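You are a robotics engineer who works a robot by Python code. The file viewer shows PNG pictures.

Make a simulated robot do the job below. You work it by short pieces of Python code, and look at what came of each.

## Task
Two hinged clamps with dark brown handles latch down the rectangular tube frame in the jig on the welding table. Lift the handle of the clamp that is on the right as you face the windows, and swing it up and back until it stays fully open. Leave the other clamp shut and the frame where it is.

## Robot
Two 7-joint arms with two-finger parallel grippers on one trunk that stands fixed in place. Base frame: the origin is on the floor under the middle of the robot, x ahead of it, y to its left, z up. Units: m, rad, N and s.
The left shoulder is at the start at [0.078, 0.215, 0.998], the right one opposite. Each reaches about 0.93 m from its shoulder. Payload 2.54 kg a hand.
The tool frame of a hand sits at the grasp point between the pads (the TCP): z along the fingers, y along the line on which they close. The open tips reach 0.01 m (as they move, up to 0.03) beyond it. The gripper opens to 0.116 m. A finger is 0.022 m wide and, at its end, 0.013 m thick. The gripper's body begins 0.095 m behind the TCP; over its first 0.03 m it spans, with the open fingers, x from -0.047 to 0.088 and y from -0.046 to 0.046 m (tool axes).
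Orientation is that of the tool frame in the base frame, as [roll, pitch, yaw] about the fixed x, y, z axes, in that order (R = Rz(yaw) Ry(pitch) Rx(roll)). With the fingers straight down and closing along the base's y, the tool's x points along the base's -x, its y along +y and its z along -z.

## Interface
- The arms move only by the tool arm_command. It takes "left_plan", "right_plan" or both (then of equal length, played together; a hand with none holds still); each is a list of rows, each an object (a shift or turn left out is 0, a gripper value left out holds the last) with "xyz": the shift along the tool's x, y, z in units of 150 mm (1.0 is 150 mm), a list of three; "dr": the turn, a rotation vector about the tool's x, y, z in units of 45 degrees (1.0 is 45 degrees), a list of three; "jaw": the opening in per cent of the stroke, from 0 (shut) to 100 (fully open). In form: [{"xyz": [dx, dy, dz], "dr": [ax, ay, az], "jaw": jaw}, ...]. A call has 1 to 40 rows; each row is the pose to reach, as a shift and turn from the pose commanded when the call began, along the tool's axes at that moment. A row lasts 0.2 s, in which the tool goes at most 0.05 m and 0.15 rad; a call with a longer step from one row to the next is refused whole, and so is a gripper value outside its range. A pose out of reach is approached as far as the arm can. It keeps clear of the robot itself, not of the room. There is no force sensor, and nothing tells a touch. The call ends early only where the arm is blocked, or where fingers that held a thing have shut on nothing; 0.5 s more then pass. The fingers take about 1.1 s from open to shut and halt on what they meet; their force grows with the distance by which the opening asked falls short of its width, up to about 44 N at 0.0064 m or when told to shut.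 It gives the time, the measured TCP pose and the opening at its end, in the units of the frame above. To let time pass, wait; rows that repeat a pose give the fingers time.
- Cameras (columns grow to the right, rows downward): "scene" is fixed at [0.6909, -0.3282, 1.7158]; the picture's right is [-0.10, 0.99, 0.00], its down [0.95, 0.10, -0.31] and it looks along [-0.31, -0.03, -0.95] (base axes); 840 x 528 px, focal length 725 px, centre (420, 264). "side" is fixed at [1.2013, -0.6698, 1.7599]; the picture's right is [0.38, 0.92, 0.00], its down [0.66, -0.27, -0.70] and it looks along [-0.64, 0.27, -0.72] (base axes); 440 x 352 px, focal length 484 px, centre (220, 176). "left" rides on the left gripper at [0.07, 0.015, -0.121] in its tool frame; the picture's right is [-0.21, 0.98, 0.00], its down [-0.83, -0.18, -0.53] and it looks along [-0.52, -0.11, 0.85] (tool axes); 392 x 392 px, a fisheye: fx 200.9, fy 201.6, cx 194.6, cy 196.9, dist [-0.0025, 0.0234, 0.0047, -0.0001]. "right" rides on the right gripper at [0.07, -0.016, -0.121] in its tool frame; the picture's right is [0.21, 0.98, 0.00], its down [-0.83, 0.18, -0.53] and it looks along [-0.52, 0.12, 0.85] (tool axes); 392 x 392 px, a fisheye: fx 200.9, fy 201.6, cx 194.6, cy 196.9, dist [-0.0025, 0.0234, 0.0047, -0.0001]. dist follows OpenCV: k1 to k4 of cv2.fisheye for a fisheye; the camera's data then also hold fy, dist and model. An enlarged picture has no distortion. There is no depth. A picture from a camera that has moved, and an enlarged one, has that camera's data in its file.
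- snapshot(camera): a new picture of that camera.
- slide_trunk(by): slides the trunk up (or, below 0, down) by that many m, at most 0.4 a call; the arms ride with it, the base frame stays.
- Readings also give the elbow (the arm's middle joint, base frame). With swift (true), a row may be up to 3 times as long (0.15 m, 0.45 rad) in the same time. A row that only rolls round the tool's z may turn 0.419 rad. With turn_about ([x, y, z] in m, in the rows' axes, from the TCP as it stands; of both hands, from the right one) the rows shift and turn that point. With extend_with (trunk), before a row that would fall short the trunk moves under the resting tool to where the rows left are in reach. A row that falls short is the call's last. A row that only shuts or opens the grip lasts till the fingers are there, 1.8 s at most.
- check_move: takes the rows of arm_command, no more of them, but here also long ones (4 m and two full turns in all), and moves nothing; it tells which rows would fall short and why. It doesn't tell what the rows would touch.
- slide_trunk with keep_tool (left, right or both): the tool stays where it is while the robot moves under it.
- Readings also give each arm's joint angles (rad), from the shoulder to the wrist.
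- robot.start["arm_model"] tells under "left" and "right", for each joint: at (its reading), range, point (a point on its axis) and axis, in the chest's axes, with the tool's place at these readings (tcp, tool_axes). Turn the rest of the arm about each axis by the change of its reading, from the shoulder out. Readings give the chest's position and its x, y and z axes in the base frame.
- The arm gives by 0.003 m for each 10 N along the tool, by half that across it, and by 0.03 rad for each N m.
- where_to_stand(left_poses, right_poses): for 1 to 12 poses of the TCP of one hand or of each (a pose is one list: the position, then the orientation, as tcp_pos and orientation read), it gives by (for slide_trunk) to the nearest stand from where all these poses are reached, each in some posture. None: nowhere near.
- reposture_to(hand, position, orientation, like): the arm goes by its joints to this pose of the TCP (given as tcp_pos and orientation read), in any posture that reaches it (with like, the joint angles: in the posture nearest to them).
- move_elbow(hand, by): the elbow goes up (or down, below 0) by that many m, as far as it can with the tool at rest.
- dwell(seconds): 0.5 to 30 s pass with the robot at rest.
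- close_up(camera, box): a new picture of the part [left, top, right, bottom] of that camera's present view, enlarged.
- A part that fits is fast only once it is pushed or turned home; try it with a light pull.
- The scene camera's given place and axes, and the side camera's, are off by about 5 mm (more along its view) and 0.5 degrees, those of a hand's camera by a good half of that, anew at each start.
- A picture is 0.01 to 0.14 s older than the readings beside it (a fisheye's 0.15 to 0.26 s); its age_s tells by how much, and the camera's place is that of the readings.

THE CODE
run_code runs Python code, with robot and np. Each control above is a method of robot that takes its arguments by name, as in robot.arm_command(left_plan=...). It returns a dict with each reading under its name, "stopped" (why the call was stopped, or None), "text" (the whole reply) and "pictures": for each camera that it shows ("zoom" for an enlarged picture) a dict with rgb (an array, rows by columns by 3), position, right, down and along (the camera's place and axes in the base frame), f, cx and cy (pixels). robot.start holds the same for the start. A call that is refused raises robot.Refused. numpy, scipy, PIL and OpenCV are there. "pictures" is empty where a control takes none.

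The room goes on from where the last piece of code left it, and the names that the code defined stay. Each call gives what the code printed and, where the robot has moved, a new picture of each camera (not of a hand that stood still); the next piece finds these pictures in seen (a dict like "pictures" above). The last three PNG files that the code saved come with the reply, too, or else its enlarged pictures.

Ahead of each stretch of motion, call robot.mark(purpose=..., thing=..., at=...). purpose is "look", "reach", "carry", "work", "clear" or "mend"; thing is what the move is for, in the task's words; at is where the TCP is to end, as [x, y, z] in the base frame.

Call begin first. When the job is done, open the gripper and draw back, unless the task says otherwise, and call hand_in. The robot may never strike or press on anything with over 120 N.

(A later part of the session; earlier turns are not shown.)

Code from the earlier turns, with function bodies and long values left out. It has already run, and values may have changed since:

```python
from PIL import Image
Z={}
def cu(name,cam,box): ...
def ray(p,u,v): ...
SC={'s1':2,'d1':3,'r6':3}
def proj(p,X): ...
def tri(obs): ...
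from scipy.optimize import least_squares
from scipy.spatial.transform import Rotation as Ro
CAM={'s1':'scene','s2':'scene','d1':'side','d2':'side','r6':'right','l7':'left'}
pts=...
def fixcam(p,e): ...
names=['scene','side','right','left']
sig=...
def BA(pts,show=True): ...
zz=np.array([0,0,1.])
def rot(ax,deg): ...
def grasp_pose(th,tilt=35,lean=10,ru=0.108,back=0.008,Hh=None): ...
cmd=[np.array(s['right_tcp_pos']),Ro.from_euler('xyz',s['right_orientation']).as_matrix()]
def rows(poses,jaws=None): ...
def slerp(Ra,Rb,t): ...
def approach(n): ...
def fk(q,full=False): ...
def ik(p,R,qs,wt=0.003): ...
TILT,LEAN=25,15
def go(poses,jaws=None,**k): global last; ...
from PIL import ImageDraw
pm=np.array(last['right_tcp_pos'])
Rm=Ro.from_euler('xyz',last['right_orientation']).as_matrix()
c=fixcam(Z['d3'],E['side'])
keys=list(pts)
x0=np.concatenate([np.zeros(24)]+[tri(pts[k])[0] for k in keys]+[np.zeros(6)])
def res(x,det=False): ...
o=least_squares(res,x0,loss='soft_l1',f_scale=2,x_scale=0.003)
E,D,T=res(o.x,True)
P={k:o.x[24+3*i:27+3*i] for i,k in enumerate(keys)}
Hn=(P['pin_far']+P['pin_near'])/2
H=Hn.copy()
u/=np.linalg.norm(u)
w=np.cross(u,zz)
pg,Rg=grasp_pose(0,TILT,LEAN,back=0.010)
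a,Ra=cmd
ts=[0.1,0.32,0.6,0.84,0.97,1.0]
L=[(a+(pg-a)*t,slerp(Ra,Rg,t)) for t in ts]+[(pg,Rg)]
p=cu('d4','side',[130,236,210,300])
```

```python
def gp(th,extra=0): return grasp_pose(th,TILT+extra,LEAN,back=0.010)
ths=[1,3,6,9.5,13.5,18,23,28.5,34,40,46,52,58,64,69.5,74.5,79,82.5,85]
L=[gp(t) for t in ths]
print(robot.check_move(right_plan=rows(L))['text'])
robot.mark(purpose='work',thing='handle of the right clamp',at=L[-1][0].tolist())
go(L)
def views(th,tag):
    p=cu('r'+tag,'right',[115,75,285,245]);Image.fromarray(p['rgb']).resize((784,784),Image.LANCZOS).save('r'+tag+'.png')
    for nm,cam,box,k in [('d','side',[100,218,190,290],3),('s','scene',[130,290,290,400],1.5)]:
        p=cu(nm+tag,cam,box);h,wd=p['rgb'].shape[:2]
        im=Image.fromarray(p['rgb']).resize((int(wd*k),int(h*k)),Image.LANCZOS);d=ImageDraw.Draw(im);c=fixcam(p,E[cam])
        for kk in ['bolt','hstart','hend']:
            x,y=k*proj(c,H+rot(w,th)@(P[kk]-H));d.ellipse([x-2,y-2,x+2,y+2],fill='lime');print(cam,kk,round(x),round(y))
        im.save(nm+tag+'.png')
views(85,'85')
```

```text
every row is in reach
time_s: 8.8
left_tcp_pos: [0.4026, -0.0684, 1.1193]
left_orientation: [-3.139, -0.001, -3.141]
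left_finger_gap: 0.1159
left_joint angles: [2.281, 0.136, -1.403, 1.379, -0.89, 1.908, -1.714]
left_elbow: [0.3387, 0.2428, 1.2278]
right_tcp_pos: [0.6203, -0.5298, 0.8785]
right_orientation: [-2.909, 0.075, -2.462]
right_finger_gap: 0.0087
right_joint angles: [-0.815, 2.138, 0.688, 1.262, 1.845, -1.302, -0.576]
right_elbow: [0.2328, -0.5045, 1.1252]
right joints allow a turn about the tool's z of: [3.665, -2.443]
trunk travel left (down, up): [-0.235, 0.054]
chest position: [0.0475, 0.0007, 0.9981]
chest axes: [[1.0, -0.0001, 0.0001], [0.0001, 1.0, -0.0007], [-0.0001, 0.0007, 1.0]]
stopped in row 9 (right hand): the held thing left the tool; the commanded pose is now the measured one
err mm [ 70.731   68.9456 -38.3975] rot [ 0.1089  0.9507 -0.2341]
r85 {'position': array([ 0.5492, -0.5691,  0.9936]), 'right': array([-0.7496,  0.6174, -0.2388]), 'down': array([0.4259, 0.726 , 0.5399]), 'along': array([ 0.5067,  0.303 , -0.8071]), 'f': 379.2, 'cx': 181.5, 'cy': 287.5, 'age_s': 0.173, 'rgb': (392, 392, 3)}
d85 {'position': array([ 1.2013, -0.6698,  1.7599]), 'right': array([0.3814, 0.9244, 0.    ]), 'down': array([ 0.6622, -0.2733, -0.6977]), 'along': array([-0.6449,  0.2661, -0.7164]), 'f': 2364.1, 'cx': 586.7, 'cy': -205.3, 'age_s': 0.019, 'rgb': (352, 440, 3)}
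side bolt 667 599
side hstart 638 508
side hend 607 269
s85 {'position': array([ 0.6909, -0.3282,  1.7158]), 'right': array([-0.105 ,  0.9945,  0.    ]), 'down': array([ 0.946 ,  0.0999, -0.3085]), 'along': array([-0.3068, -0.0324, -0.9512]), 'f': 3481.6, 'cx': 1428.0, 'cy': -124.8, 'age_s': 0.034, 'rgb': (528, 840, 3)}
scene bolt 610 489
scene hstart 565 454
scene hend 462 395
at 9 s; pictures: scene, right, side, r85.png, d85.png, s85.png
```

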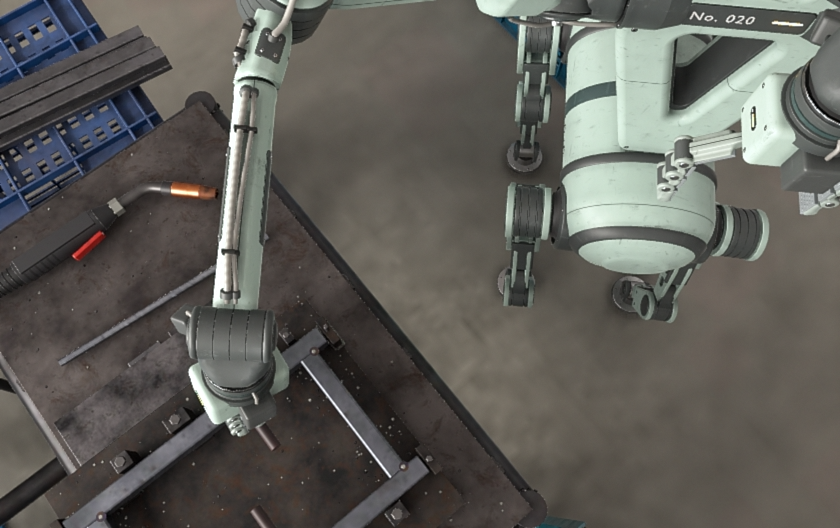

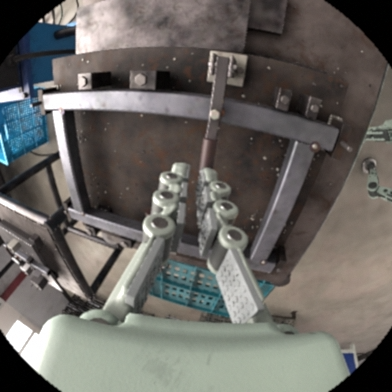

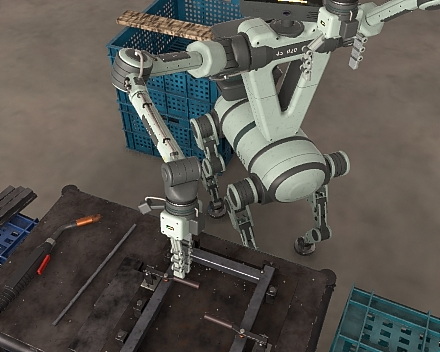

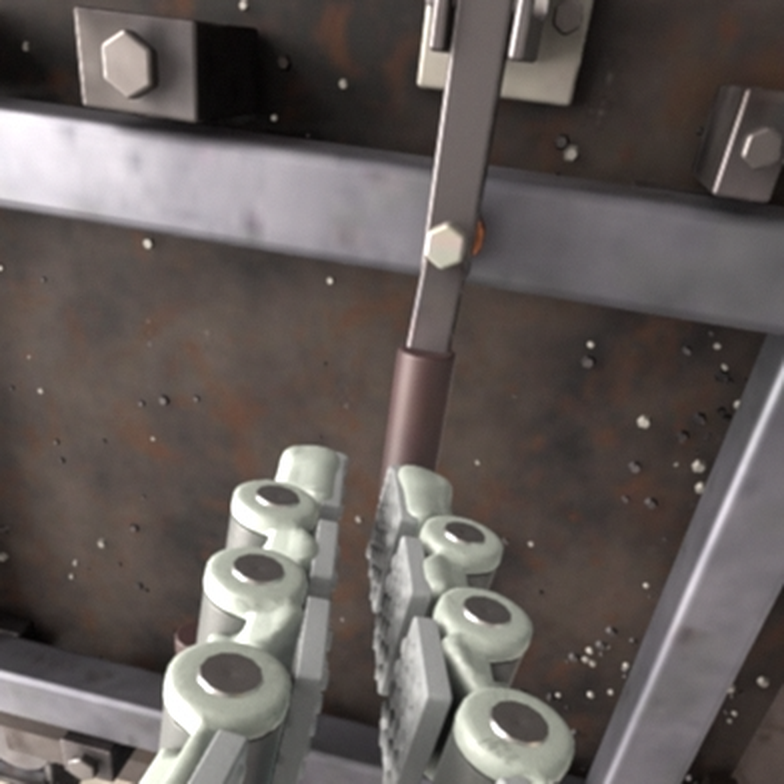

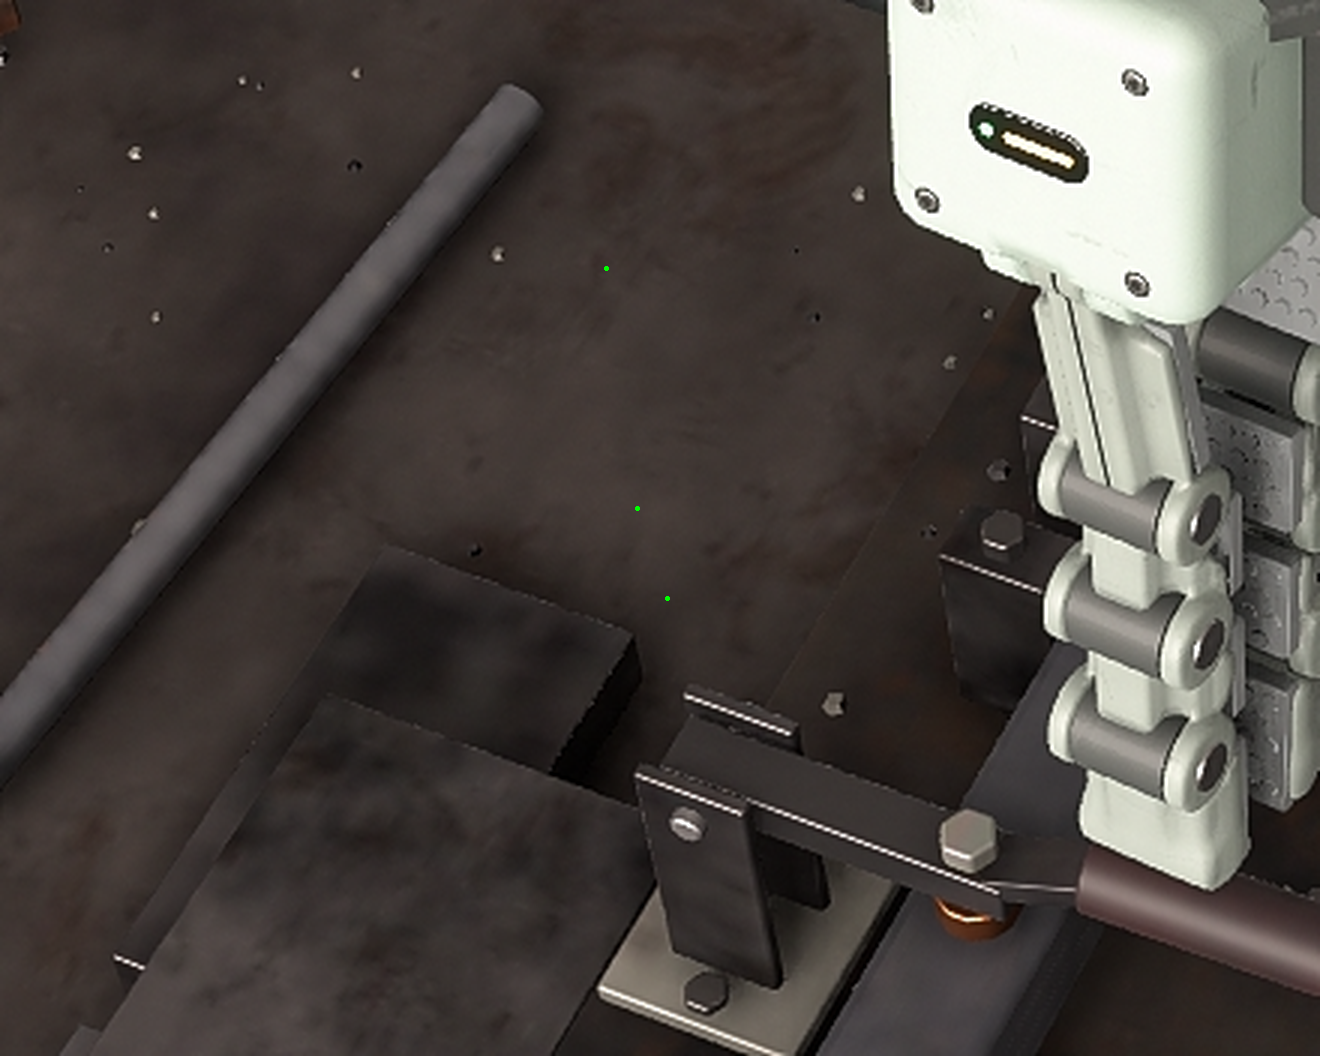

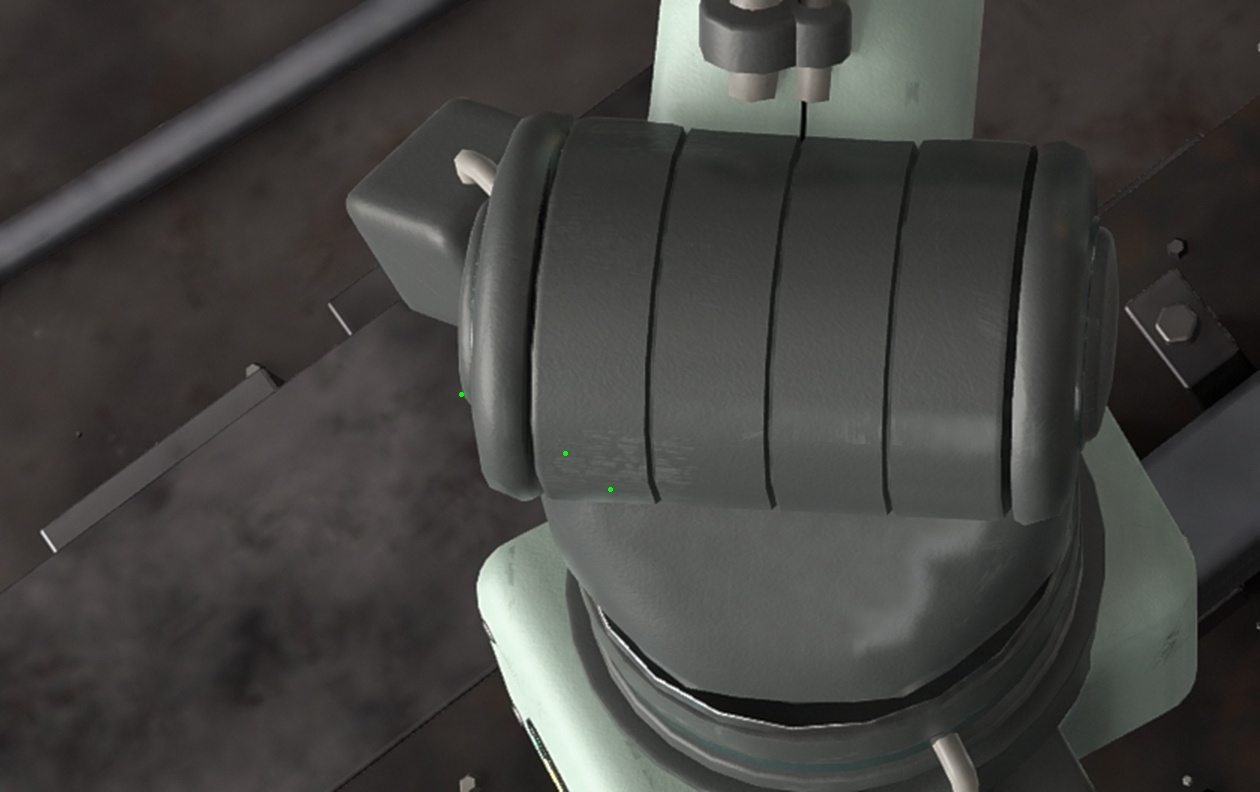

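```python
cmd[0]=np.array(last['right_tcp_pos']);cmd[1]=Ro.from_euler('xyz',last['right_orientation']).as_matrix()
chest=np.array(last['chest position'])
TILT,LEAN,RU,BACK=15,62,0.113,0.008
def gp(th,extra=0): return grasp_pose(th,TILT+extra,LEAN,ru=RU,back=BACK)
pg,Rg=gp(0);ppre=pg-0.04*Rg[:,2]
def hand_pts(gap):
    F=[];B=[]
    for sg in(-1,1):
        for x in(-.013,0,.013):
            for z in np.arange(-.055,.0285,.004):
                for y in (gap/2,gap/2+(.013 if z>.01 else .023)): F.append((x,sg*y,z))
        for x in np.linspace(-.047,.088,6):
            for z in (-.095,-.125): B.append((x,sg*.046,z))
        for x in (-.075,.1): B.append((x,sg*.03,-.14))
        for z in (-.17,-.235): B+= [(0,sg*.055,z),(sg*.055,0,z)]
    return np.array(F),np.array(B)
def clear(p,R,gap):
    F,B=hand_pts(gap);T=np.array([u,w,zz])
    F=(F@R.T+p-H)@T.T;B=(B@R.T+p-H)@T.T
    dh=np.sqrt((F[:,0]-np.clip(F[:,0],0,.129))**2+F[:,1]**2+(F[:,2]-.0126)**2).min()-.007
    over=F[(F[:,1]<-.075)|(F[:,0]<.067)]
    return np.array([dh,F[:,2].min()+.049,(over[:,2].min()+.012) if len(over) else 1,B[:,2].min()+.012])
a,Ra=cmd
print(np.degrees(Ro.from_matrix(Ra.T@Rg).magnitude()))
L=[];Jw=[];n=17
b=a-0.045*w+0.01*u;c=pg-0.075*Rg[:,2]
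for i in range(1,n+1):
    t=i/n;t=t*t*(3-2*t);tr=min(1,i/12);tr=tr*tr*(3-2*tr)
    L.append(((1-t)**3*a+3*(1-t)**2*t*b+3*(1-t)*t*t*c+t**3*pg,slerp(Ra,Rg,tr)));Jw.append(min(34,10+6*i))
q=np.array(last['right_joint angles'])
for (p,R),j in zip(L,Jw):
    q,e=ik(p,R,q);print(clear(p,R,j*.00116),q.round(2),fk(q,True)[2][3])
for th in range(0,136,15):
    p,R=gp(th);q,e=ik(p,R,q);print(th,clear(p,R,.0135),q.round(2),round(e,4),fk(q,True)[2][3],fk(q,True)[2][5])
print(robot.check_move(right_plan=rows(L+[gp(t) for t in range(8,137,8)]))['text'])
```

```text
50.983221017450425
[0.0288 0.0937 1.     0.1616] [-0.8   2.14  0.68  1.28  1.82 -1.3  -0.56] [ 0.2308 -0.5032  1.1242]
[0.0293 0.092  1.     0.1594] [-0.78  2.13  0.66  1.34  1.76 -1.28 -0.5 ] [ 0.2258 -0.5047  1.1266]
[0.0302 0.0895 1.     0.1556] [-0.74  2.12  0.63  1.43  1.67 -1.26 -0.4 ] [ 0.2201 -0.506   1.1301]
[0.0313 0.0858 0.1019 0.1497] [-0.71  2.12  0.6   1.53  1.56 -1.24 -0.29] [ 0.2161 -0.506   1.1343]
[0.0322 0.0825 0.0814 0.1402] [-0.69  2.14  0.56  1.63  1.43 -1.24 -0.15] [ 0.2157 -0.5038  1.1393]
[0.0329 0.0782 0.0671 0.1265] [-0.69  2.16  0.54  1.72  1.3  -1.25 -0.01] [ 0.2201 -0.4989  1.1448]
[0.0329 0.0734 0.0541 0.1113] [-0.71  2.2   0.51  1.78  1.18 -1.28  0.13] [ 0.2296 -0.4912  1.1499]
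[0.0319 0.0681 0.0437 0.0954] [-0.74  2.25  0.5   1.83  1.07 -1.32  0.26] [ 0.2431 -0.4813  1.1535]
[0.0293 0.0624 0.0358 0.0798] [-0.78  2.29  0.48  1.86  0.99 -1.36  0.37] [ 0.2584 -0.4705  1.1546]
[0.0252 0.0559 0.03   0.0655] [-0.83  2.33  0.47  1.86  0.93 -1.4   0.45] [ 0.2729 -0.4607  1.153 ]
[0.02   0.0487 0.0248 0.0535] [-0.87  2.36  0.47  1.85  0.89 -1.42  0.5 ] [ 0.2841 -0.4536  1.1495]
[0.0149 0.0418 0.0207 0.0449] [-0.9   2.38  0.46  1.83  0.87 -1.41  0.51] [ 0.2904 -0.4506  1.1453]
[0.0118 0.0356 0.0183 0.0387] [-0.92  2.38  0.46  1.8   0.86 -1.39  0.51] [ 0.2934 -0.4504  1.1413]
[0.0121 0.0301 0.018  0.0332] [-0.93  2.38  0.46  1.78  0.85 -1.37  0.51] [ 0.2956 -0.4507  1.1374]
[0.0126 0.0257 0.0173 0.0288] [-0.95  2.37  0.45  1.76  0.84 -1.36  0.51] [ 0.297  -0.4512  1.1342]
[0.0127 0.0229 0.0162 0.026 ] [-0.96  2.37  0.45  1.74  0.84 -1.34  0.5 ] [ 0.2979 -0.4517  1.132 ]
[0.0127 0.0218 0.017  0.025 ] [-0.96  2.37  0.45  1.73  0.83 -1.34  0.5 ] [ 0.2981 -0.4519  1.1312]
0 [-0.0002  0.0333  1.      0.025 ] [-0.96  2.37  0.45  1.73  0.83 -1.34  0.5 ] 0.0 [ 0.2981 -0.4519  1.1312] [ 0.5367 -0.3215  0.926 ]
15 [-0.0042  0.0628  1.      0.0545] [-0.83  2.2   0.47  1.83  0.78 -1.26  0.58] 0.0 [ 0.247  -0.4915  1.1295] [ 0.51   -0.3482  0.9673]
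30 [0.019  0.0875 0.0967 0.0648] [-0.7   1.99  0.49  1.9   0.71 -1.19  0.62] 0.0 [ 0.1889 -0.5294  1.1039] [ 0.4768 -0.3816  0.9975]
45 [0.0406 0.1092 0.0843 0.0714] [-0.58  1.74  0.53  1.97  0.65 -1.12  0.61] 0.0 [ 0.1294 -0.5576  1.0463] [ 0.4391 -0.4194  1.0144]
60 [0.0581 0.1267 0.0897 0.074 ] [-0.52  1.47  0.64  2.01  0.63 -1.03  0.54] 0.0 [ 0.079  -0.5636  0.9687] [ 0.3996 -0.4591  1.0169]
75 [0.0704 0.1389 0.1019 0.0724] [-0.51  1.24  0.76  2.02  0.67 -0.9   0.49] 0.0 [ 0.0403 -0.5495  0.9025] [ 0.361  -0.4978  1.0049]
90 [0.0765 0.145  0.108  0.0667] [-0.52  1.05  0.84  2.01  0.76 -0.74  0.46] 0.0 [ 0.0099 -0.5258  0.8523] [ 0.326  -0.533   0.9791]
105 [0.0773 0.1354 0.0984 0.0342] [-0.53  0.91  0.88  1.97  0.9  -0.54  0.43] 0.0 [-0.0144 -0.5003  0.8175] [ 0.2968 -0.5623  0.9413]
120 [0.0783 0.1156 0.0786 0.0002] [-0.59  0.83  0.88  1.91  1.11 -0.29  0.38] 0.0001 [-0.0375 -0.4832  0.8049] [ 0.2755 -0.5836  0.8942]
135 [ 0.0802  0.0828  0.0458 -0.033 ] [-0.8   0.89  0.82  1.83  1.16  0.12  0.63] 0.0001 [-0.0621 -0.496   0.8431] [ 0.2636 -0.5956  0.8408]
every row is in reach
at 9 s; pictures: scene, side
```

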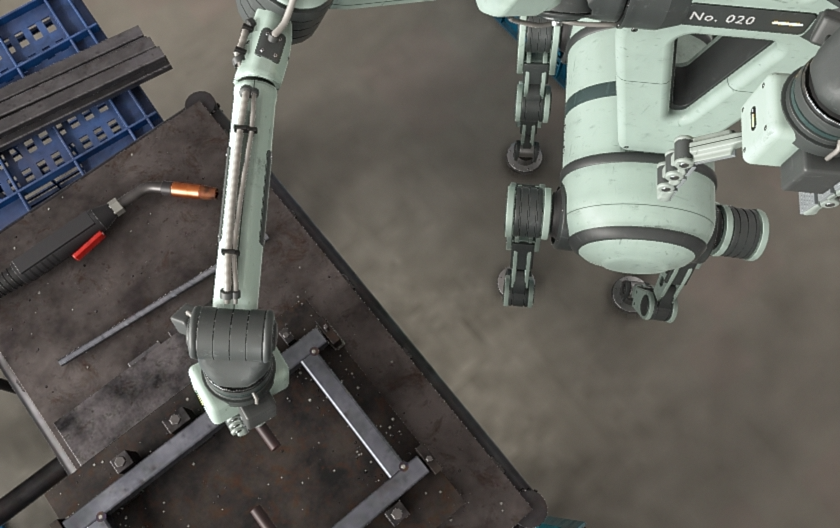

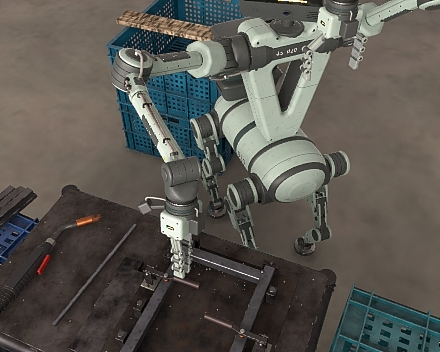

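```python
robot.mark(purpose='mend',thing='handle of the right clamp',at=pg.tolist())
go(L+[(pg,Rg)],Jw+[0])
def views(th,tag,dbox=[120,226,210,298],sbox=[150,330,310,450]):
    p=cu('r'+tag,'right',[100,45,300,245]);Image.fromarray(p['rgb']).resize((784,784),Image.LANCZOS).save('r'+tag+'.png')
    for nm,cam,box,k in [('d','side',dbox,2.5),('s','scene',sbox,1.25)]:
        p=cu(nm+tag,cam,box);h,wd=p['rgb'].shape[:2]
        im=Image.fromarray(p['rgb']).resize((int(wd*k),int(h*k)),Image.LANCZOS);d=ImageDraw.Draw(im);c=fixcam(p,E[cam])
        for kk in ['bolt','hstart','hend']:
            x,y=k*proj(c,H+rot(w,th)@(P[kk]-H));d.ellipse([x-2,y-2,x+2,y+2],fill='lime');print(cam,kk,round(x),round(y))
        im.save(nm+tag+'.png')
views(0,'g0')
```

```text
time_s: 13.4
left_tcp_pos: [0.4027, -0.069, 1.1194]
left_orientation: [-3.139, -0.001, -3.141]
left_finger_gap: 0.1159
left_joint angles: [2.281, 0.134, -1.403, 1.377, -0.89, 1.909, -1.714]
left_elbow: [0.3387, 0.2428, 1.2278]
right_tcp_pos: [0.6359, -0.5064, 0.8182]
right_orientation: [-2.049, -0.111, -2.595]
right_finger_gap: 0.0132
right_joint angles: [-0.944, 2.402, 0.415, 1.733, 0.86, -1.318, 0.539]
right_elbow: [0.3, -0.4416, 1.1385]
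right joints allow a turn about the tool's z of: [2.618, -3.665]
trunk travel left (down, up): [-0.235, 0.054]
chest position: [0.0476, 0.0002, 0.9979]
chest axes: [[1.0, 0.0, 0.0], [0.0, 1.0, 0.0001], [0.0, -0.0001, 1.0]]
err mm [ 0.1855 -0.4824 -1.265 ] rot [-0.0047  0.0025  0.0135]
rg0 {'position': array([ 0.5297, -0.4524,  0.8945]), 'right': array([-0.4982,  0.2223, -0.8381]), 'down': array([ 0.419 ,  0.908 , -0.0082]), 'along': array([ 0.7591, -0.3552, -0.5454]), 'f': 288.0, 'cx': 182.9, 'cy': 307.2, 'age_s': 0.201, 'rgb': (392, 392, 3)}
dg0 {'position': array([ 1.2013, -0.6698,  1.7599]), 'right': array([0.3814, 0.9244, 0.    ]), 'down': array([ 0.6622, -0.2733, -0.6977]), 'along': array([-0.6449,  0.2661, -0.7164]), 'f': 2364.1, 'cx': 488.9, 'cy': -244.4, 'age_s': 0.013, 'rgb': (352, 440, 3)}
side bolt 562 599
side hstart 669 627
side hend 972 733
sg0 {'position': array([ 0.6909, -0.3282,  1.7158]), 'right': array([-0.105 ,  0.9945,  0.    ]), 'down': array([ 0.946 ,  0.0999, -0.3085]), 'along': array([-0.3068, -0.0324, -0.9512]), 'f': 3191.5, 'cx': 1256.0, 'cy': -290.4, 'age_s': 0.028, 'rgb': (528, 840, 3)}
scene bolt 567 349
scene hstart 621 425
scene hend 781 646
at 13 s; pictures: scene, right, side, rg0.png, dg0.png, sg0.png
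```

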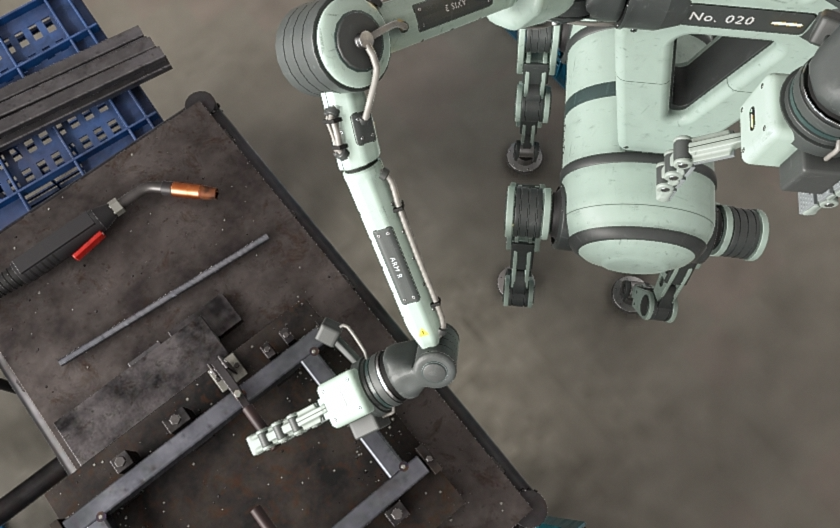

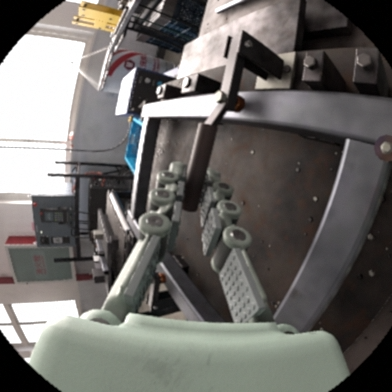

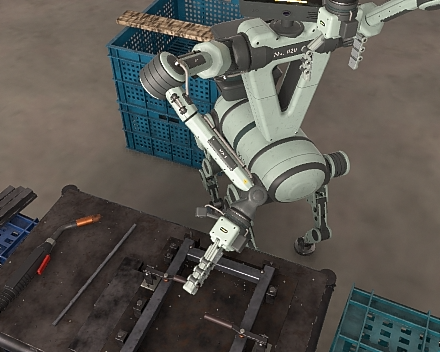

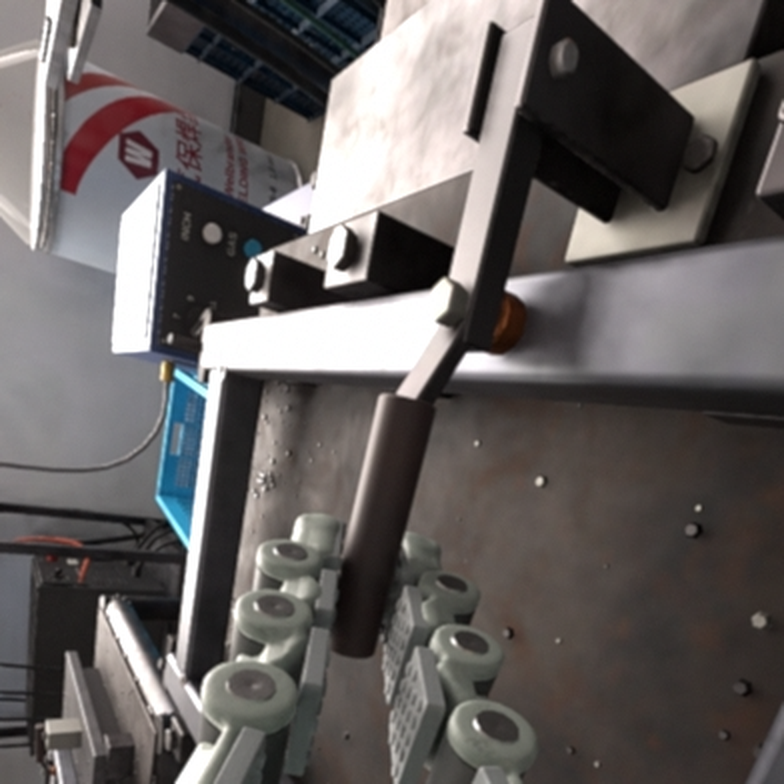

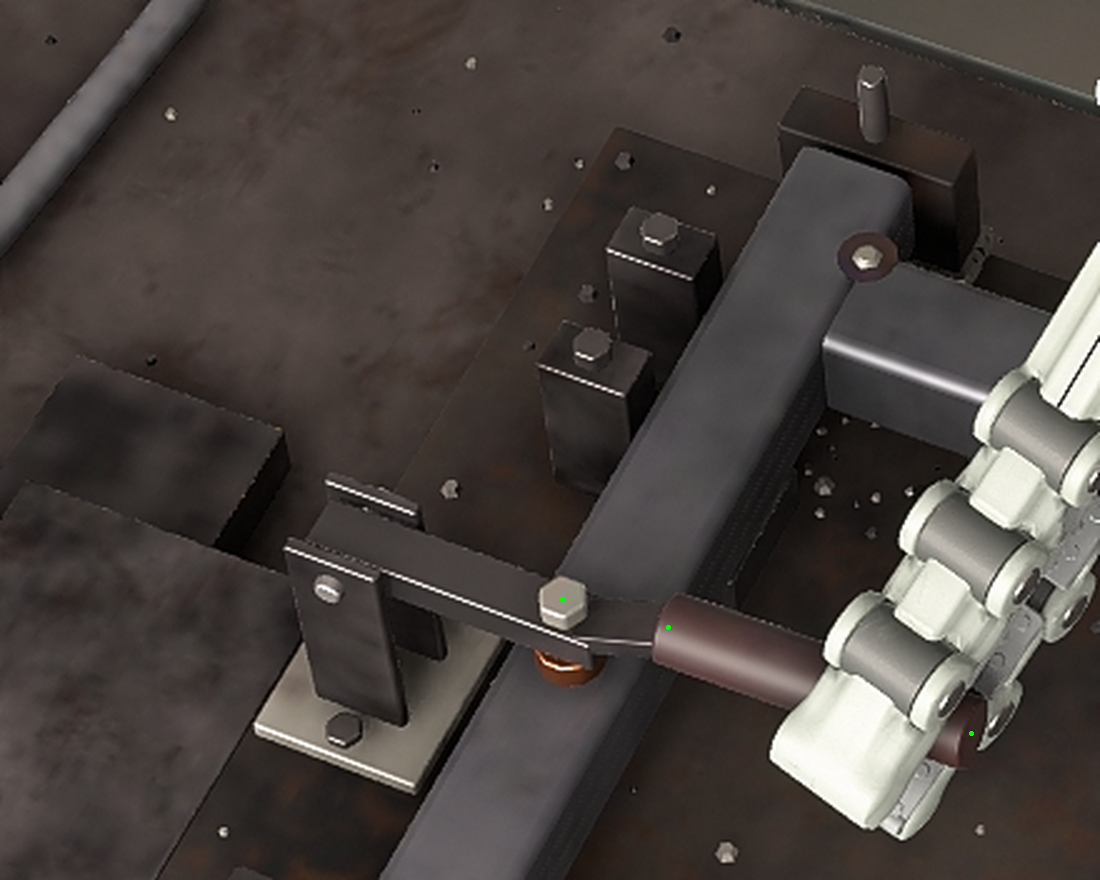

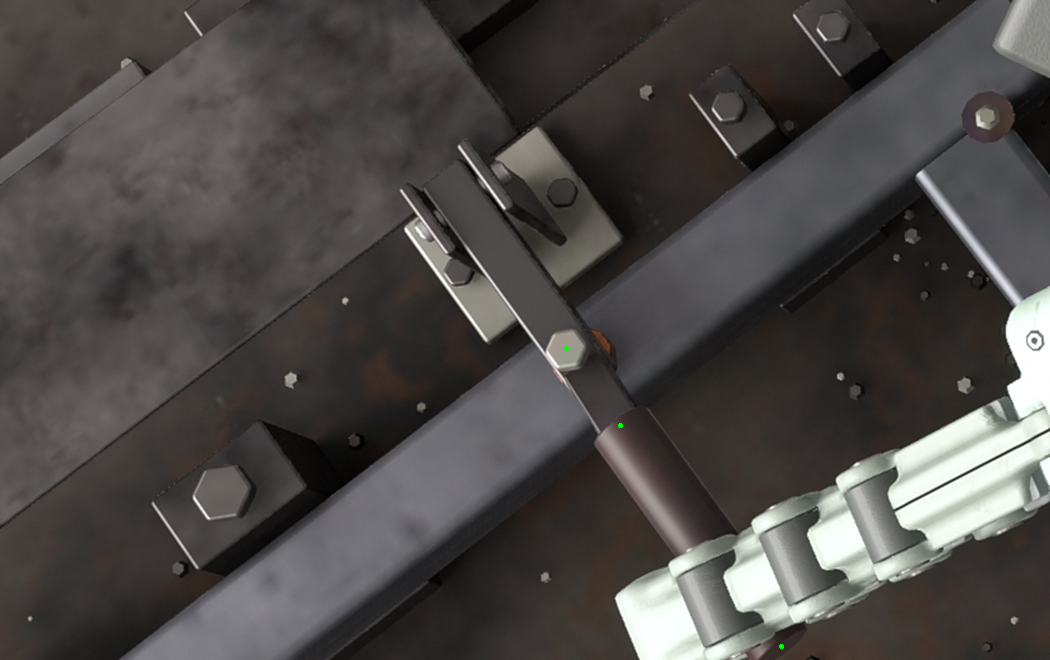

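```python
L=[gp(t) for t in [1,2.5,4,5.5,7]]
robot.mark(purpose='work',thing='handle of the right clamp',at=L[-1][0].tolist())
go(L)
views(7,'g7')
```

```text
time_s: 14.7
left_tcp_pos: [0.4048, -0.0692, 1.1181]
left_orientation: [-3.141, -0.005, -3.141]
left_finger_gap: 0.1159
left_joint angles: [2.281, 0.134, -1.403, 1.375, -0.89, 1.909, -1.714]
left_elbow: [0.3412, 0.24, 1.232]
right_tcp_pos: [0.6349, -0.5054, 0.8191]
right_orientation: [-2.091, -0.041, -2.569]
right_finger_gap: 0.0135
right_joint angles: [-0.899, 2.344, 0.414, 1.773, 0.84, -1.271, 0.55]
right_elbow: [0.2885, -0.4596, 1.1393]
right joints allow a turn about the tool's z of: [2.618, -3.665]
trunk travel left (down, up): [-0.235, 0.054]
chest position: [0.0504, -0.0013, 0.9982]
chest axes: [[1.0, 0.0, -0.0035], [0.0, 1.0, 0.0015], [0.0035, -0.0015, 1.0]]
err mm [  1.1865   2.5265 -14.2676] rot [-0.0173  0.0049 -0.041 ]
rg7 {'position': array([ 0.5253, -0.4614,  0.8949]), 'right': array([-0.4734,  0.27  , -0.8385]), 'down': array([0.3977, 0.9148, 0.07  ]), 'along': array([ 0.7859, -0.3003, -0.5405]), 'f': 288.0, 'cx': 182.9, 'cy': 307.2, 'age_s': 0.198, 'rgb': (392, 392, 3)}
dg7 {'position': array([ 1.2013, -0.6698,  1.7599]), 'right': array([0.3814, 0.9244, 0.    ]), 'down': array([ 0.6622, -0.2733, -0.6977]), 'along': array([-0.6449,  0.2661, -0.7164]), 'f': 2364.1, 'cx': 488.9, 'cy': -244.4, 'age_s': 0.044, 'rgb': (352, 440, 3)}
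side bolt 554 581
side hstart 656 600
side hend 955 683
sg7 {'position': array([ 0.6909, -0.3282,  1.7158]), 'right': array([-0.105 ,  0.9945,  0.    ]), 'down': array([ 0.946 ,  0.0999, -0.3085]), 'along': array([-0.3068, -0.0324, -0.9512]), 'f': 3191.5, 'cx': 1256.0, 'cy': -290.4, 'age_s': 0.025, 'rgb': (528, 840, 3)}
scene bolt 558 341
scene hstart 608 414
scene hend 761 632
at 15 s; pictures: scene, right, side, rg7.png, dg7.png, sg7.png
```

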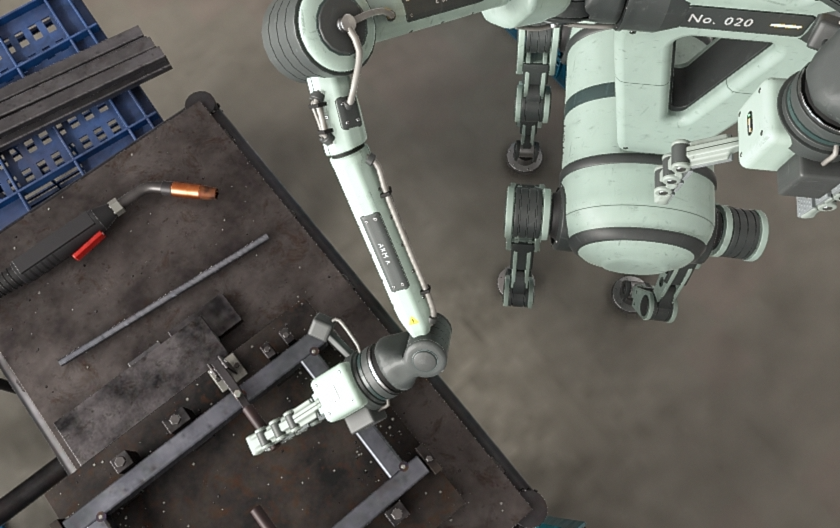

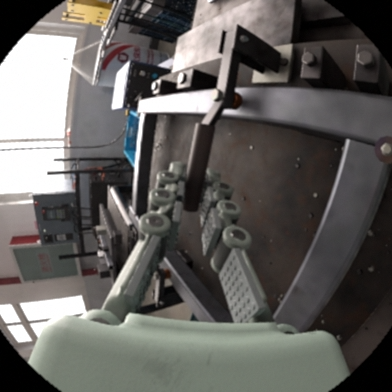

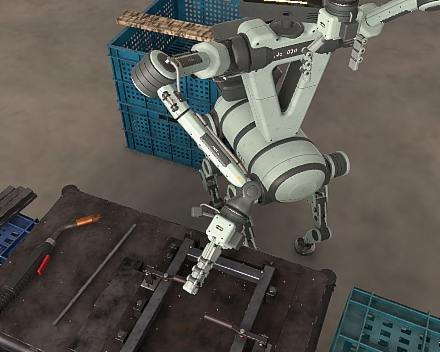

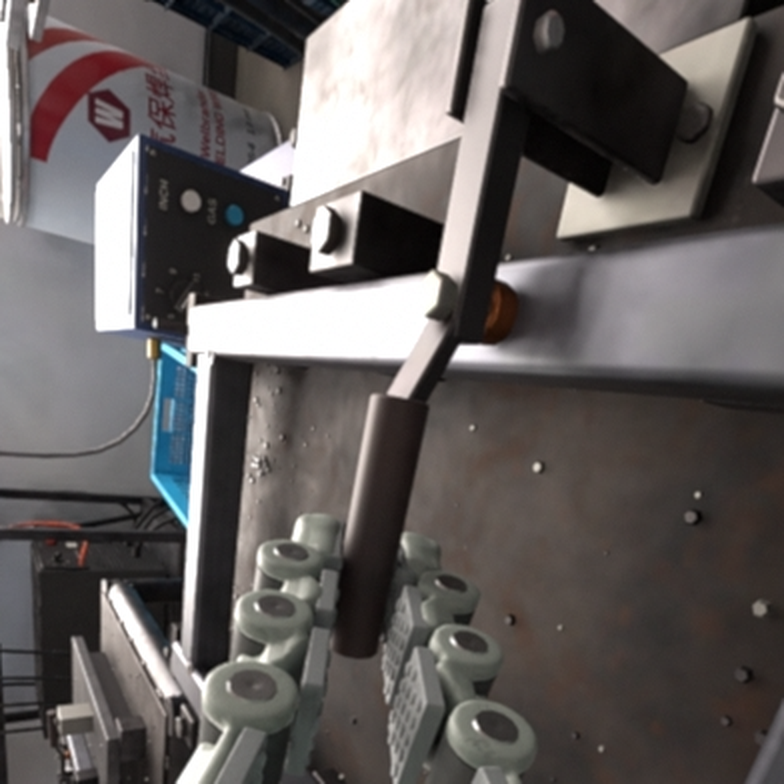

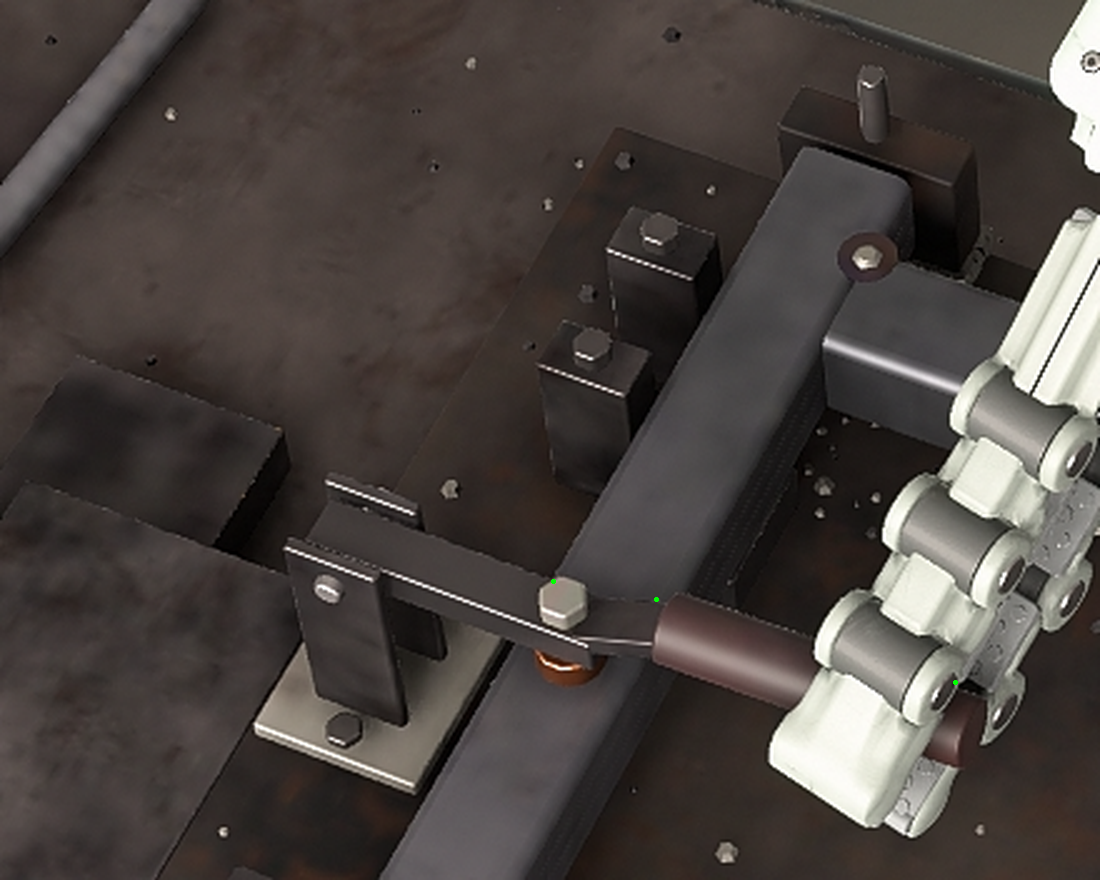

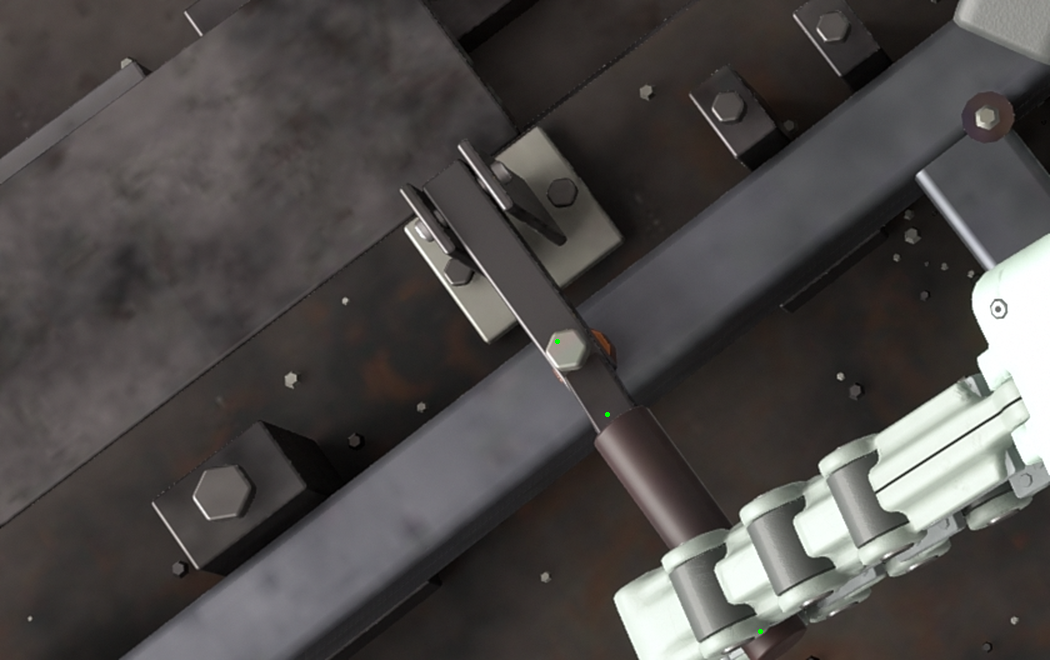

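```python
import cv2
def state(r):
    pm=np.array(r['right_tcp_pos']);Rm=Ro.from_euler('xyz',r['right_orientation']).as_matrix()
    C=np.array(r['chest axes']).T;cp=np.array(r['chest position'])
    p,R=fk(np.array(r['right_joint angles']));p=C@(p-chest)+cp;R=C@R
    print('FK-meas mm',1000*(p-pm),Ro.from_matrix(Rm.T@R).as_rotvec())
    return pm,Rm
state({'right_tcp_pos':[0.6359,-0.5064,0.8182],'right_orientation':[-2.049,-0.111,-2.595],'right_joint angles':[-0.944,2.402,0.415,1.733,0.86,-1.318,0.539],'chest position':[0.0476,0.0002,0.9979],'chest axes':np.eye(3)})
pm2,Rm2=state(last)
print('err tool',1000*cmd[1].T@(pm2-cmd[0]))
def shift(a,b,box):
    x0,y0,x1,y1=box
    A=cv2.cvtColor(Z[a]['rgb'],cv2.COLOR_RGB2GRAY)[y0:y1,x0:x1].astype(np.float32);B=cv2.cvtColor(Z[b]['rgb'],cv2.COLOR_RGB2GRAY)[y0:y1,x0:x1].astype(np.float32)
    return cv2.findTransformECC(A,B,np.eye(2,3,dtype=np.float32),cv2.MOTION_TRANSLATION)[1][:,2]
print('handle',shift('dg0','dg7',(255,232,305,280)),'bolt',shift('dg0','dg7',(210,226,240,254)),'ref',shift('dg0','dg7',(95,270,180,322)))
print('handle',shift('sg0','sg7',(470,320,545,400)),'ref',shift('sg0','sg7',(140,350,220,430)))
r=robot.snapshot(camera='right');print(r['text'])
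p=cu('rz','right',[190,15,300,125]);Image.fromarray(p['rgb']).resize((1176,1176),Image.LANCZOS).rotate(-90).save('rz.png')
```

```text
FK-meas mm [0.213  1.7352 0.375 ] [ 0.0023 -0.0011  0.0006]
FK-meas mm [ 0.2276 -0.4216 -0.4112] [ 0.0013  0.0014 -0.0029]
err tool [-2.3836 13.2287  5.5384]
handle [-0.0339 -0.0769] bolt [-0.0337 -0.0629] ref [0.0054 0.0005]
handle [-0.13  -0.112] ref [0.003  0.0186]
taken
rz {'position': array([ 0.5253, -0.4614,  0.8949]), 'right': array([-0.4734,  0.27  , -0.8385]), 'down': array([0.3977, 0.9148, 0.07  ]), 'along': array([ 0.7859, -0.3003, -0.5405]), 'f': 383.9, 'cx': 46.3, 'cy': 534.9, 'age_s': 0.198, 'rgb': (392, 392, 3)}
at 15 s; pictures: rz.png
```

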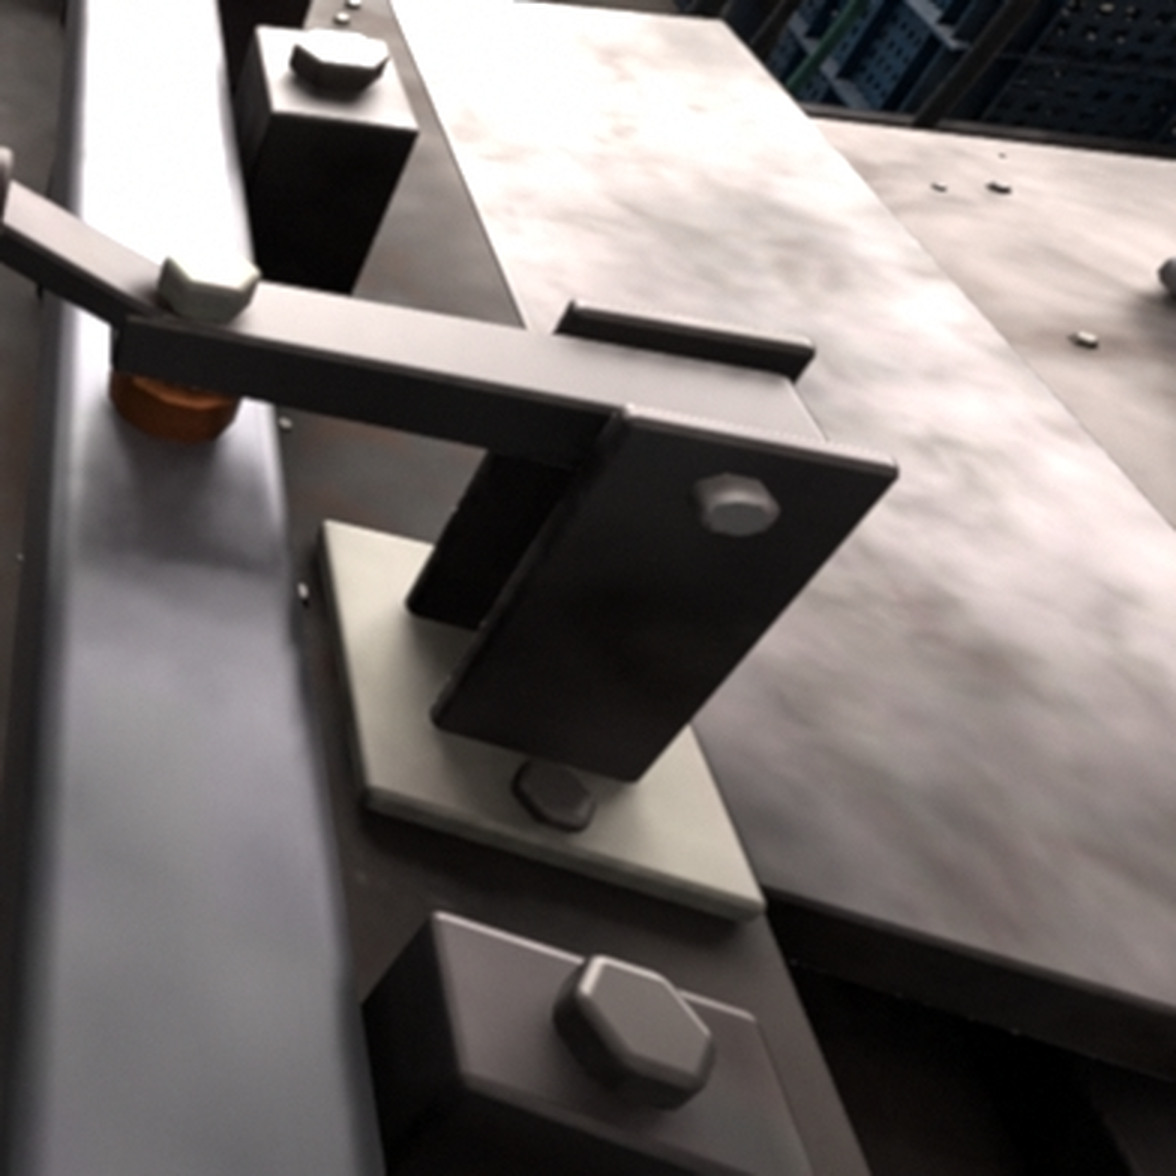

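```python
qm=np.array(last['right_joint angles'])
def jac(q):
    p,R=fk(q);J=np.zeros((6,7))
    for i in range(7):
        d=q.copy();d[i]+=1e-5;a,B=fk(d);J[:3,i]=(a-p)/1e-5;J[3:,i]=Ro.from_matrix(B@R.T).as_rotvec()/1e-5
    return J
J=jac(qm)
om=np.array([.0015,.0035,0]);dt=np.cross(om,pm2-chest)+np.array(last['chest position'])-chest
e=np.concatenate([pm2-cmd[0]-dt,Ro.from_matrix(Rm2@cmd[1].T).as_rotvec()-om]);print(e,'tool',cmd[1].T@e[:3],cmd[1].T@e[3:])
dq=np.linalg.pinv(J)@e;N=np.linalg.svd(J)[2][-1]
print('dq',dq,'null',N)
print('tau/N down',J.T@np.array([0,0,-1,0,0,0]));print('tau/N w',J.T@np.r_[w,0,0,0]);print('tau/N u',J.T@np.r_[u,0,0,0]);print('tau/Nm',J.T@np.r_[0,0,0,-w])
et=cmd[1].T@e[:3];F=cmd[1]@(et/np.array([.00015,.00015,.0003]));print('cartesian bound',F,F@u,F@w,np.linalg.norm(F))
print('handle in hand',shift('rg0','rg7',(168,300,190,335)),shift('rg0','rg7',(176,225,215,255)),'upper finger',shift('rg0','rg7',(125,265,160,315)),'lower',shift('rg0','rg7',(212,282,245,335)))
```

```text
[-0.0011  0.0043 -0.0116 -0.007   0.0382  0.0154] tool [-0.0014  0.0121  0.0019] [-0.0142  0.0038 -0.0391]
dq [-0.022   0.0143 -0.001  -0.0036  0.0106  0.0066 -0.0183] null [ 0.2807  0.4464 -0.6125 -0.      0.2916  0.3732  0.35  ]
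tau/N down [-0.5553 -0.1804 -0.239   0.2344  0.1614  0.1152 -0.    ]
tau/N w [ 0.1252 -0.0685 -0.0597 -0.3576 -0.1187 -0.0175  0.    ]
tau/N u [ 0.1247  0.3901  0.4176  0.1168 -0.1013  0.204   0.0001]
tau/Nm [-0.7057  0.4409 -0.8924  0.2652 -0.1785 -0.5287 -0.8456]
cartesian bound [-10.1583  33.0806 -73.9811] 16.26840069031825 -30.542710367564503 81.67449167985345
handle in hand [1.0192 0.1927] [-1.9284 -1.7049] upper finger [0.4372 0.1313] lower [-0.2226 -0.0423]
at 15 s; pictures: none, as the robot has not moved
```

```python
from scipy.ndimage import map_coordinates
S0=(np.array([0.6359,-0.5064,0.8182]),Ro.from_euler('xyz',[-2.049,-0.111,-2.595]).as_matrix());S7=(pm2,Rm2)
hd=(P['hend']-P['hstart']);hd/=np.linalg.norm(hd)
ims=[]
for n,(pt,Rt) in [('rg0',S0),('rg7',S7)]:
    print(n,'handle dir in tool',Rt.T@hd,'end',Rt.T@(P['hend']-pt),'mid',Rt.T@(P['hend']-0.016*hd-pt))
    c=fixcam(Z[n],E['right']);h=Rt.T@hd;h[1]=0
    ss=np.arange(-.05,.0201,.0001);ys=np.arange(-.025,.0251,.0001)
    X=np.array([0,0,.008])+ss[:,None,None]*h+ys[None,:,None]*np.array([0,1,0])
    Dd=X@Rt.T+pt-c['position'];U=c['cx']+c['f']*(Dd@c['right'])/(Dd@c['along'])-.5;V=c['cy']+c['f']*(Dd@c['down'])/(Dd@c['along'])-.5
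    im=np.stack([map_coordinates(Z[n]['rgb'][...,k].astype(float),[V,U],order=3) for k in range(3)],-1);ims.append(im.clip(0,255).astype(np.uint8))
    g=im.mean(-1)
    for sv in [-.04,-.03,-.02,-.01,0,.005,.012]:
        i=int((sv+.05)/.0001);pr=np.gradient(g[i-15:i+15].mean(0))
        l=np.argmax(abs(pr[160:205]))+160;rr=np.argmax(abs(pr[300:345]))+300
        print('  ',sv,round(ys[l]*1000,1),round(ys[rr]*1000,1))
Image.fromarray(np.hstack(ims)).save('rect.png')
p=cu('rp','right',[160,155,225,220]);Image.fromarray(p['rgb']).resize((1176,1176),Image.LANCZOS).save('rp.png')
```

```text
rg0 handle dir in tool [-0.9609 -0.0162 -0.2766] end [-0.0153 -0.0016  0.0023] mid [ 0.0001 -0.0014  0.0067]
   -0.04 -5.9 8.0
   -0.03 -6.1 7.8
   -0.02 -6.3 7.5
   -0.01 -6.7 9.2
   0 -6.6 9.4
   0.005 -5.9 9.4
   0.012 -5.8 7.0
rg7 handle dir in tool [-0.9743  0.0412 -0.2216] end [-0.0156 -0.0009  0.0047] mid [ 0.     -0.0016  0.0083]
   -0.04 -8.8 5.0
   -0.03 -8.5 5.2
   -0.02 -8.3 5.5
   -0.01 -8.5 6.5
   0 -6.6 8.2
   0.005 -6.3 8.2
   0.012 -5.4 7.6
rp {'position': array([ 0.5253, -0.4614,  0.8949]), 'right': array([-0.4734,  0.27  , -0.8385]), 'down': array([0.3977, 0.9148, 0.07  ]), 'along': array([ 0.7859, -0.3003, -0.5405]), 'f': 1183.8, 'cx': 208.9, 'cy': 253.3, 'age_s': 0.198, 'rgb': (392, 392, 3)}
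at 15 s; pictures: rect.png, rp.png
```

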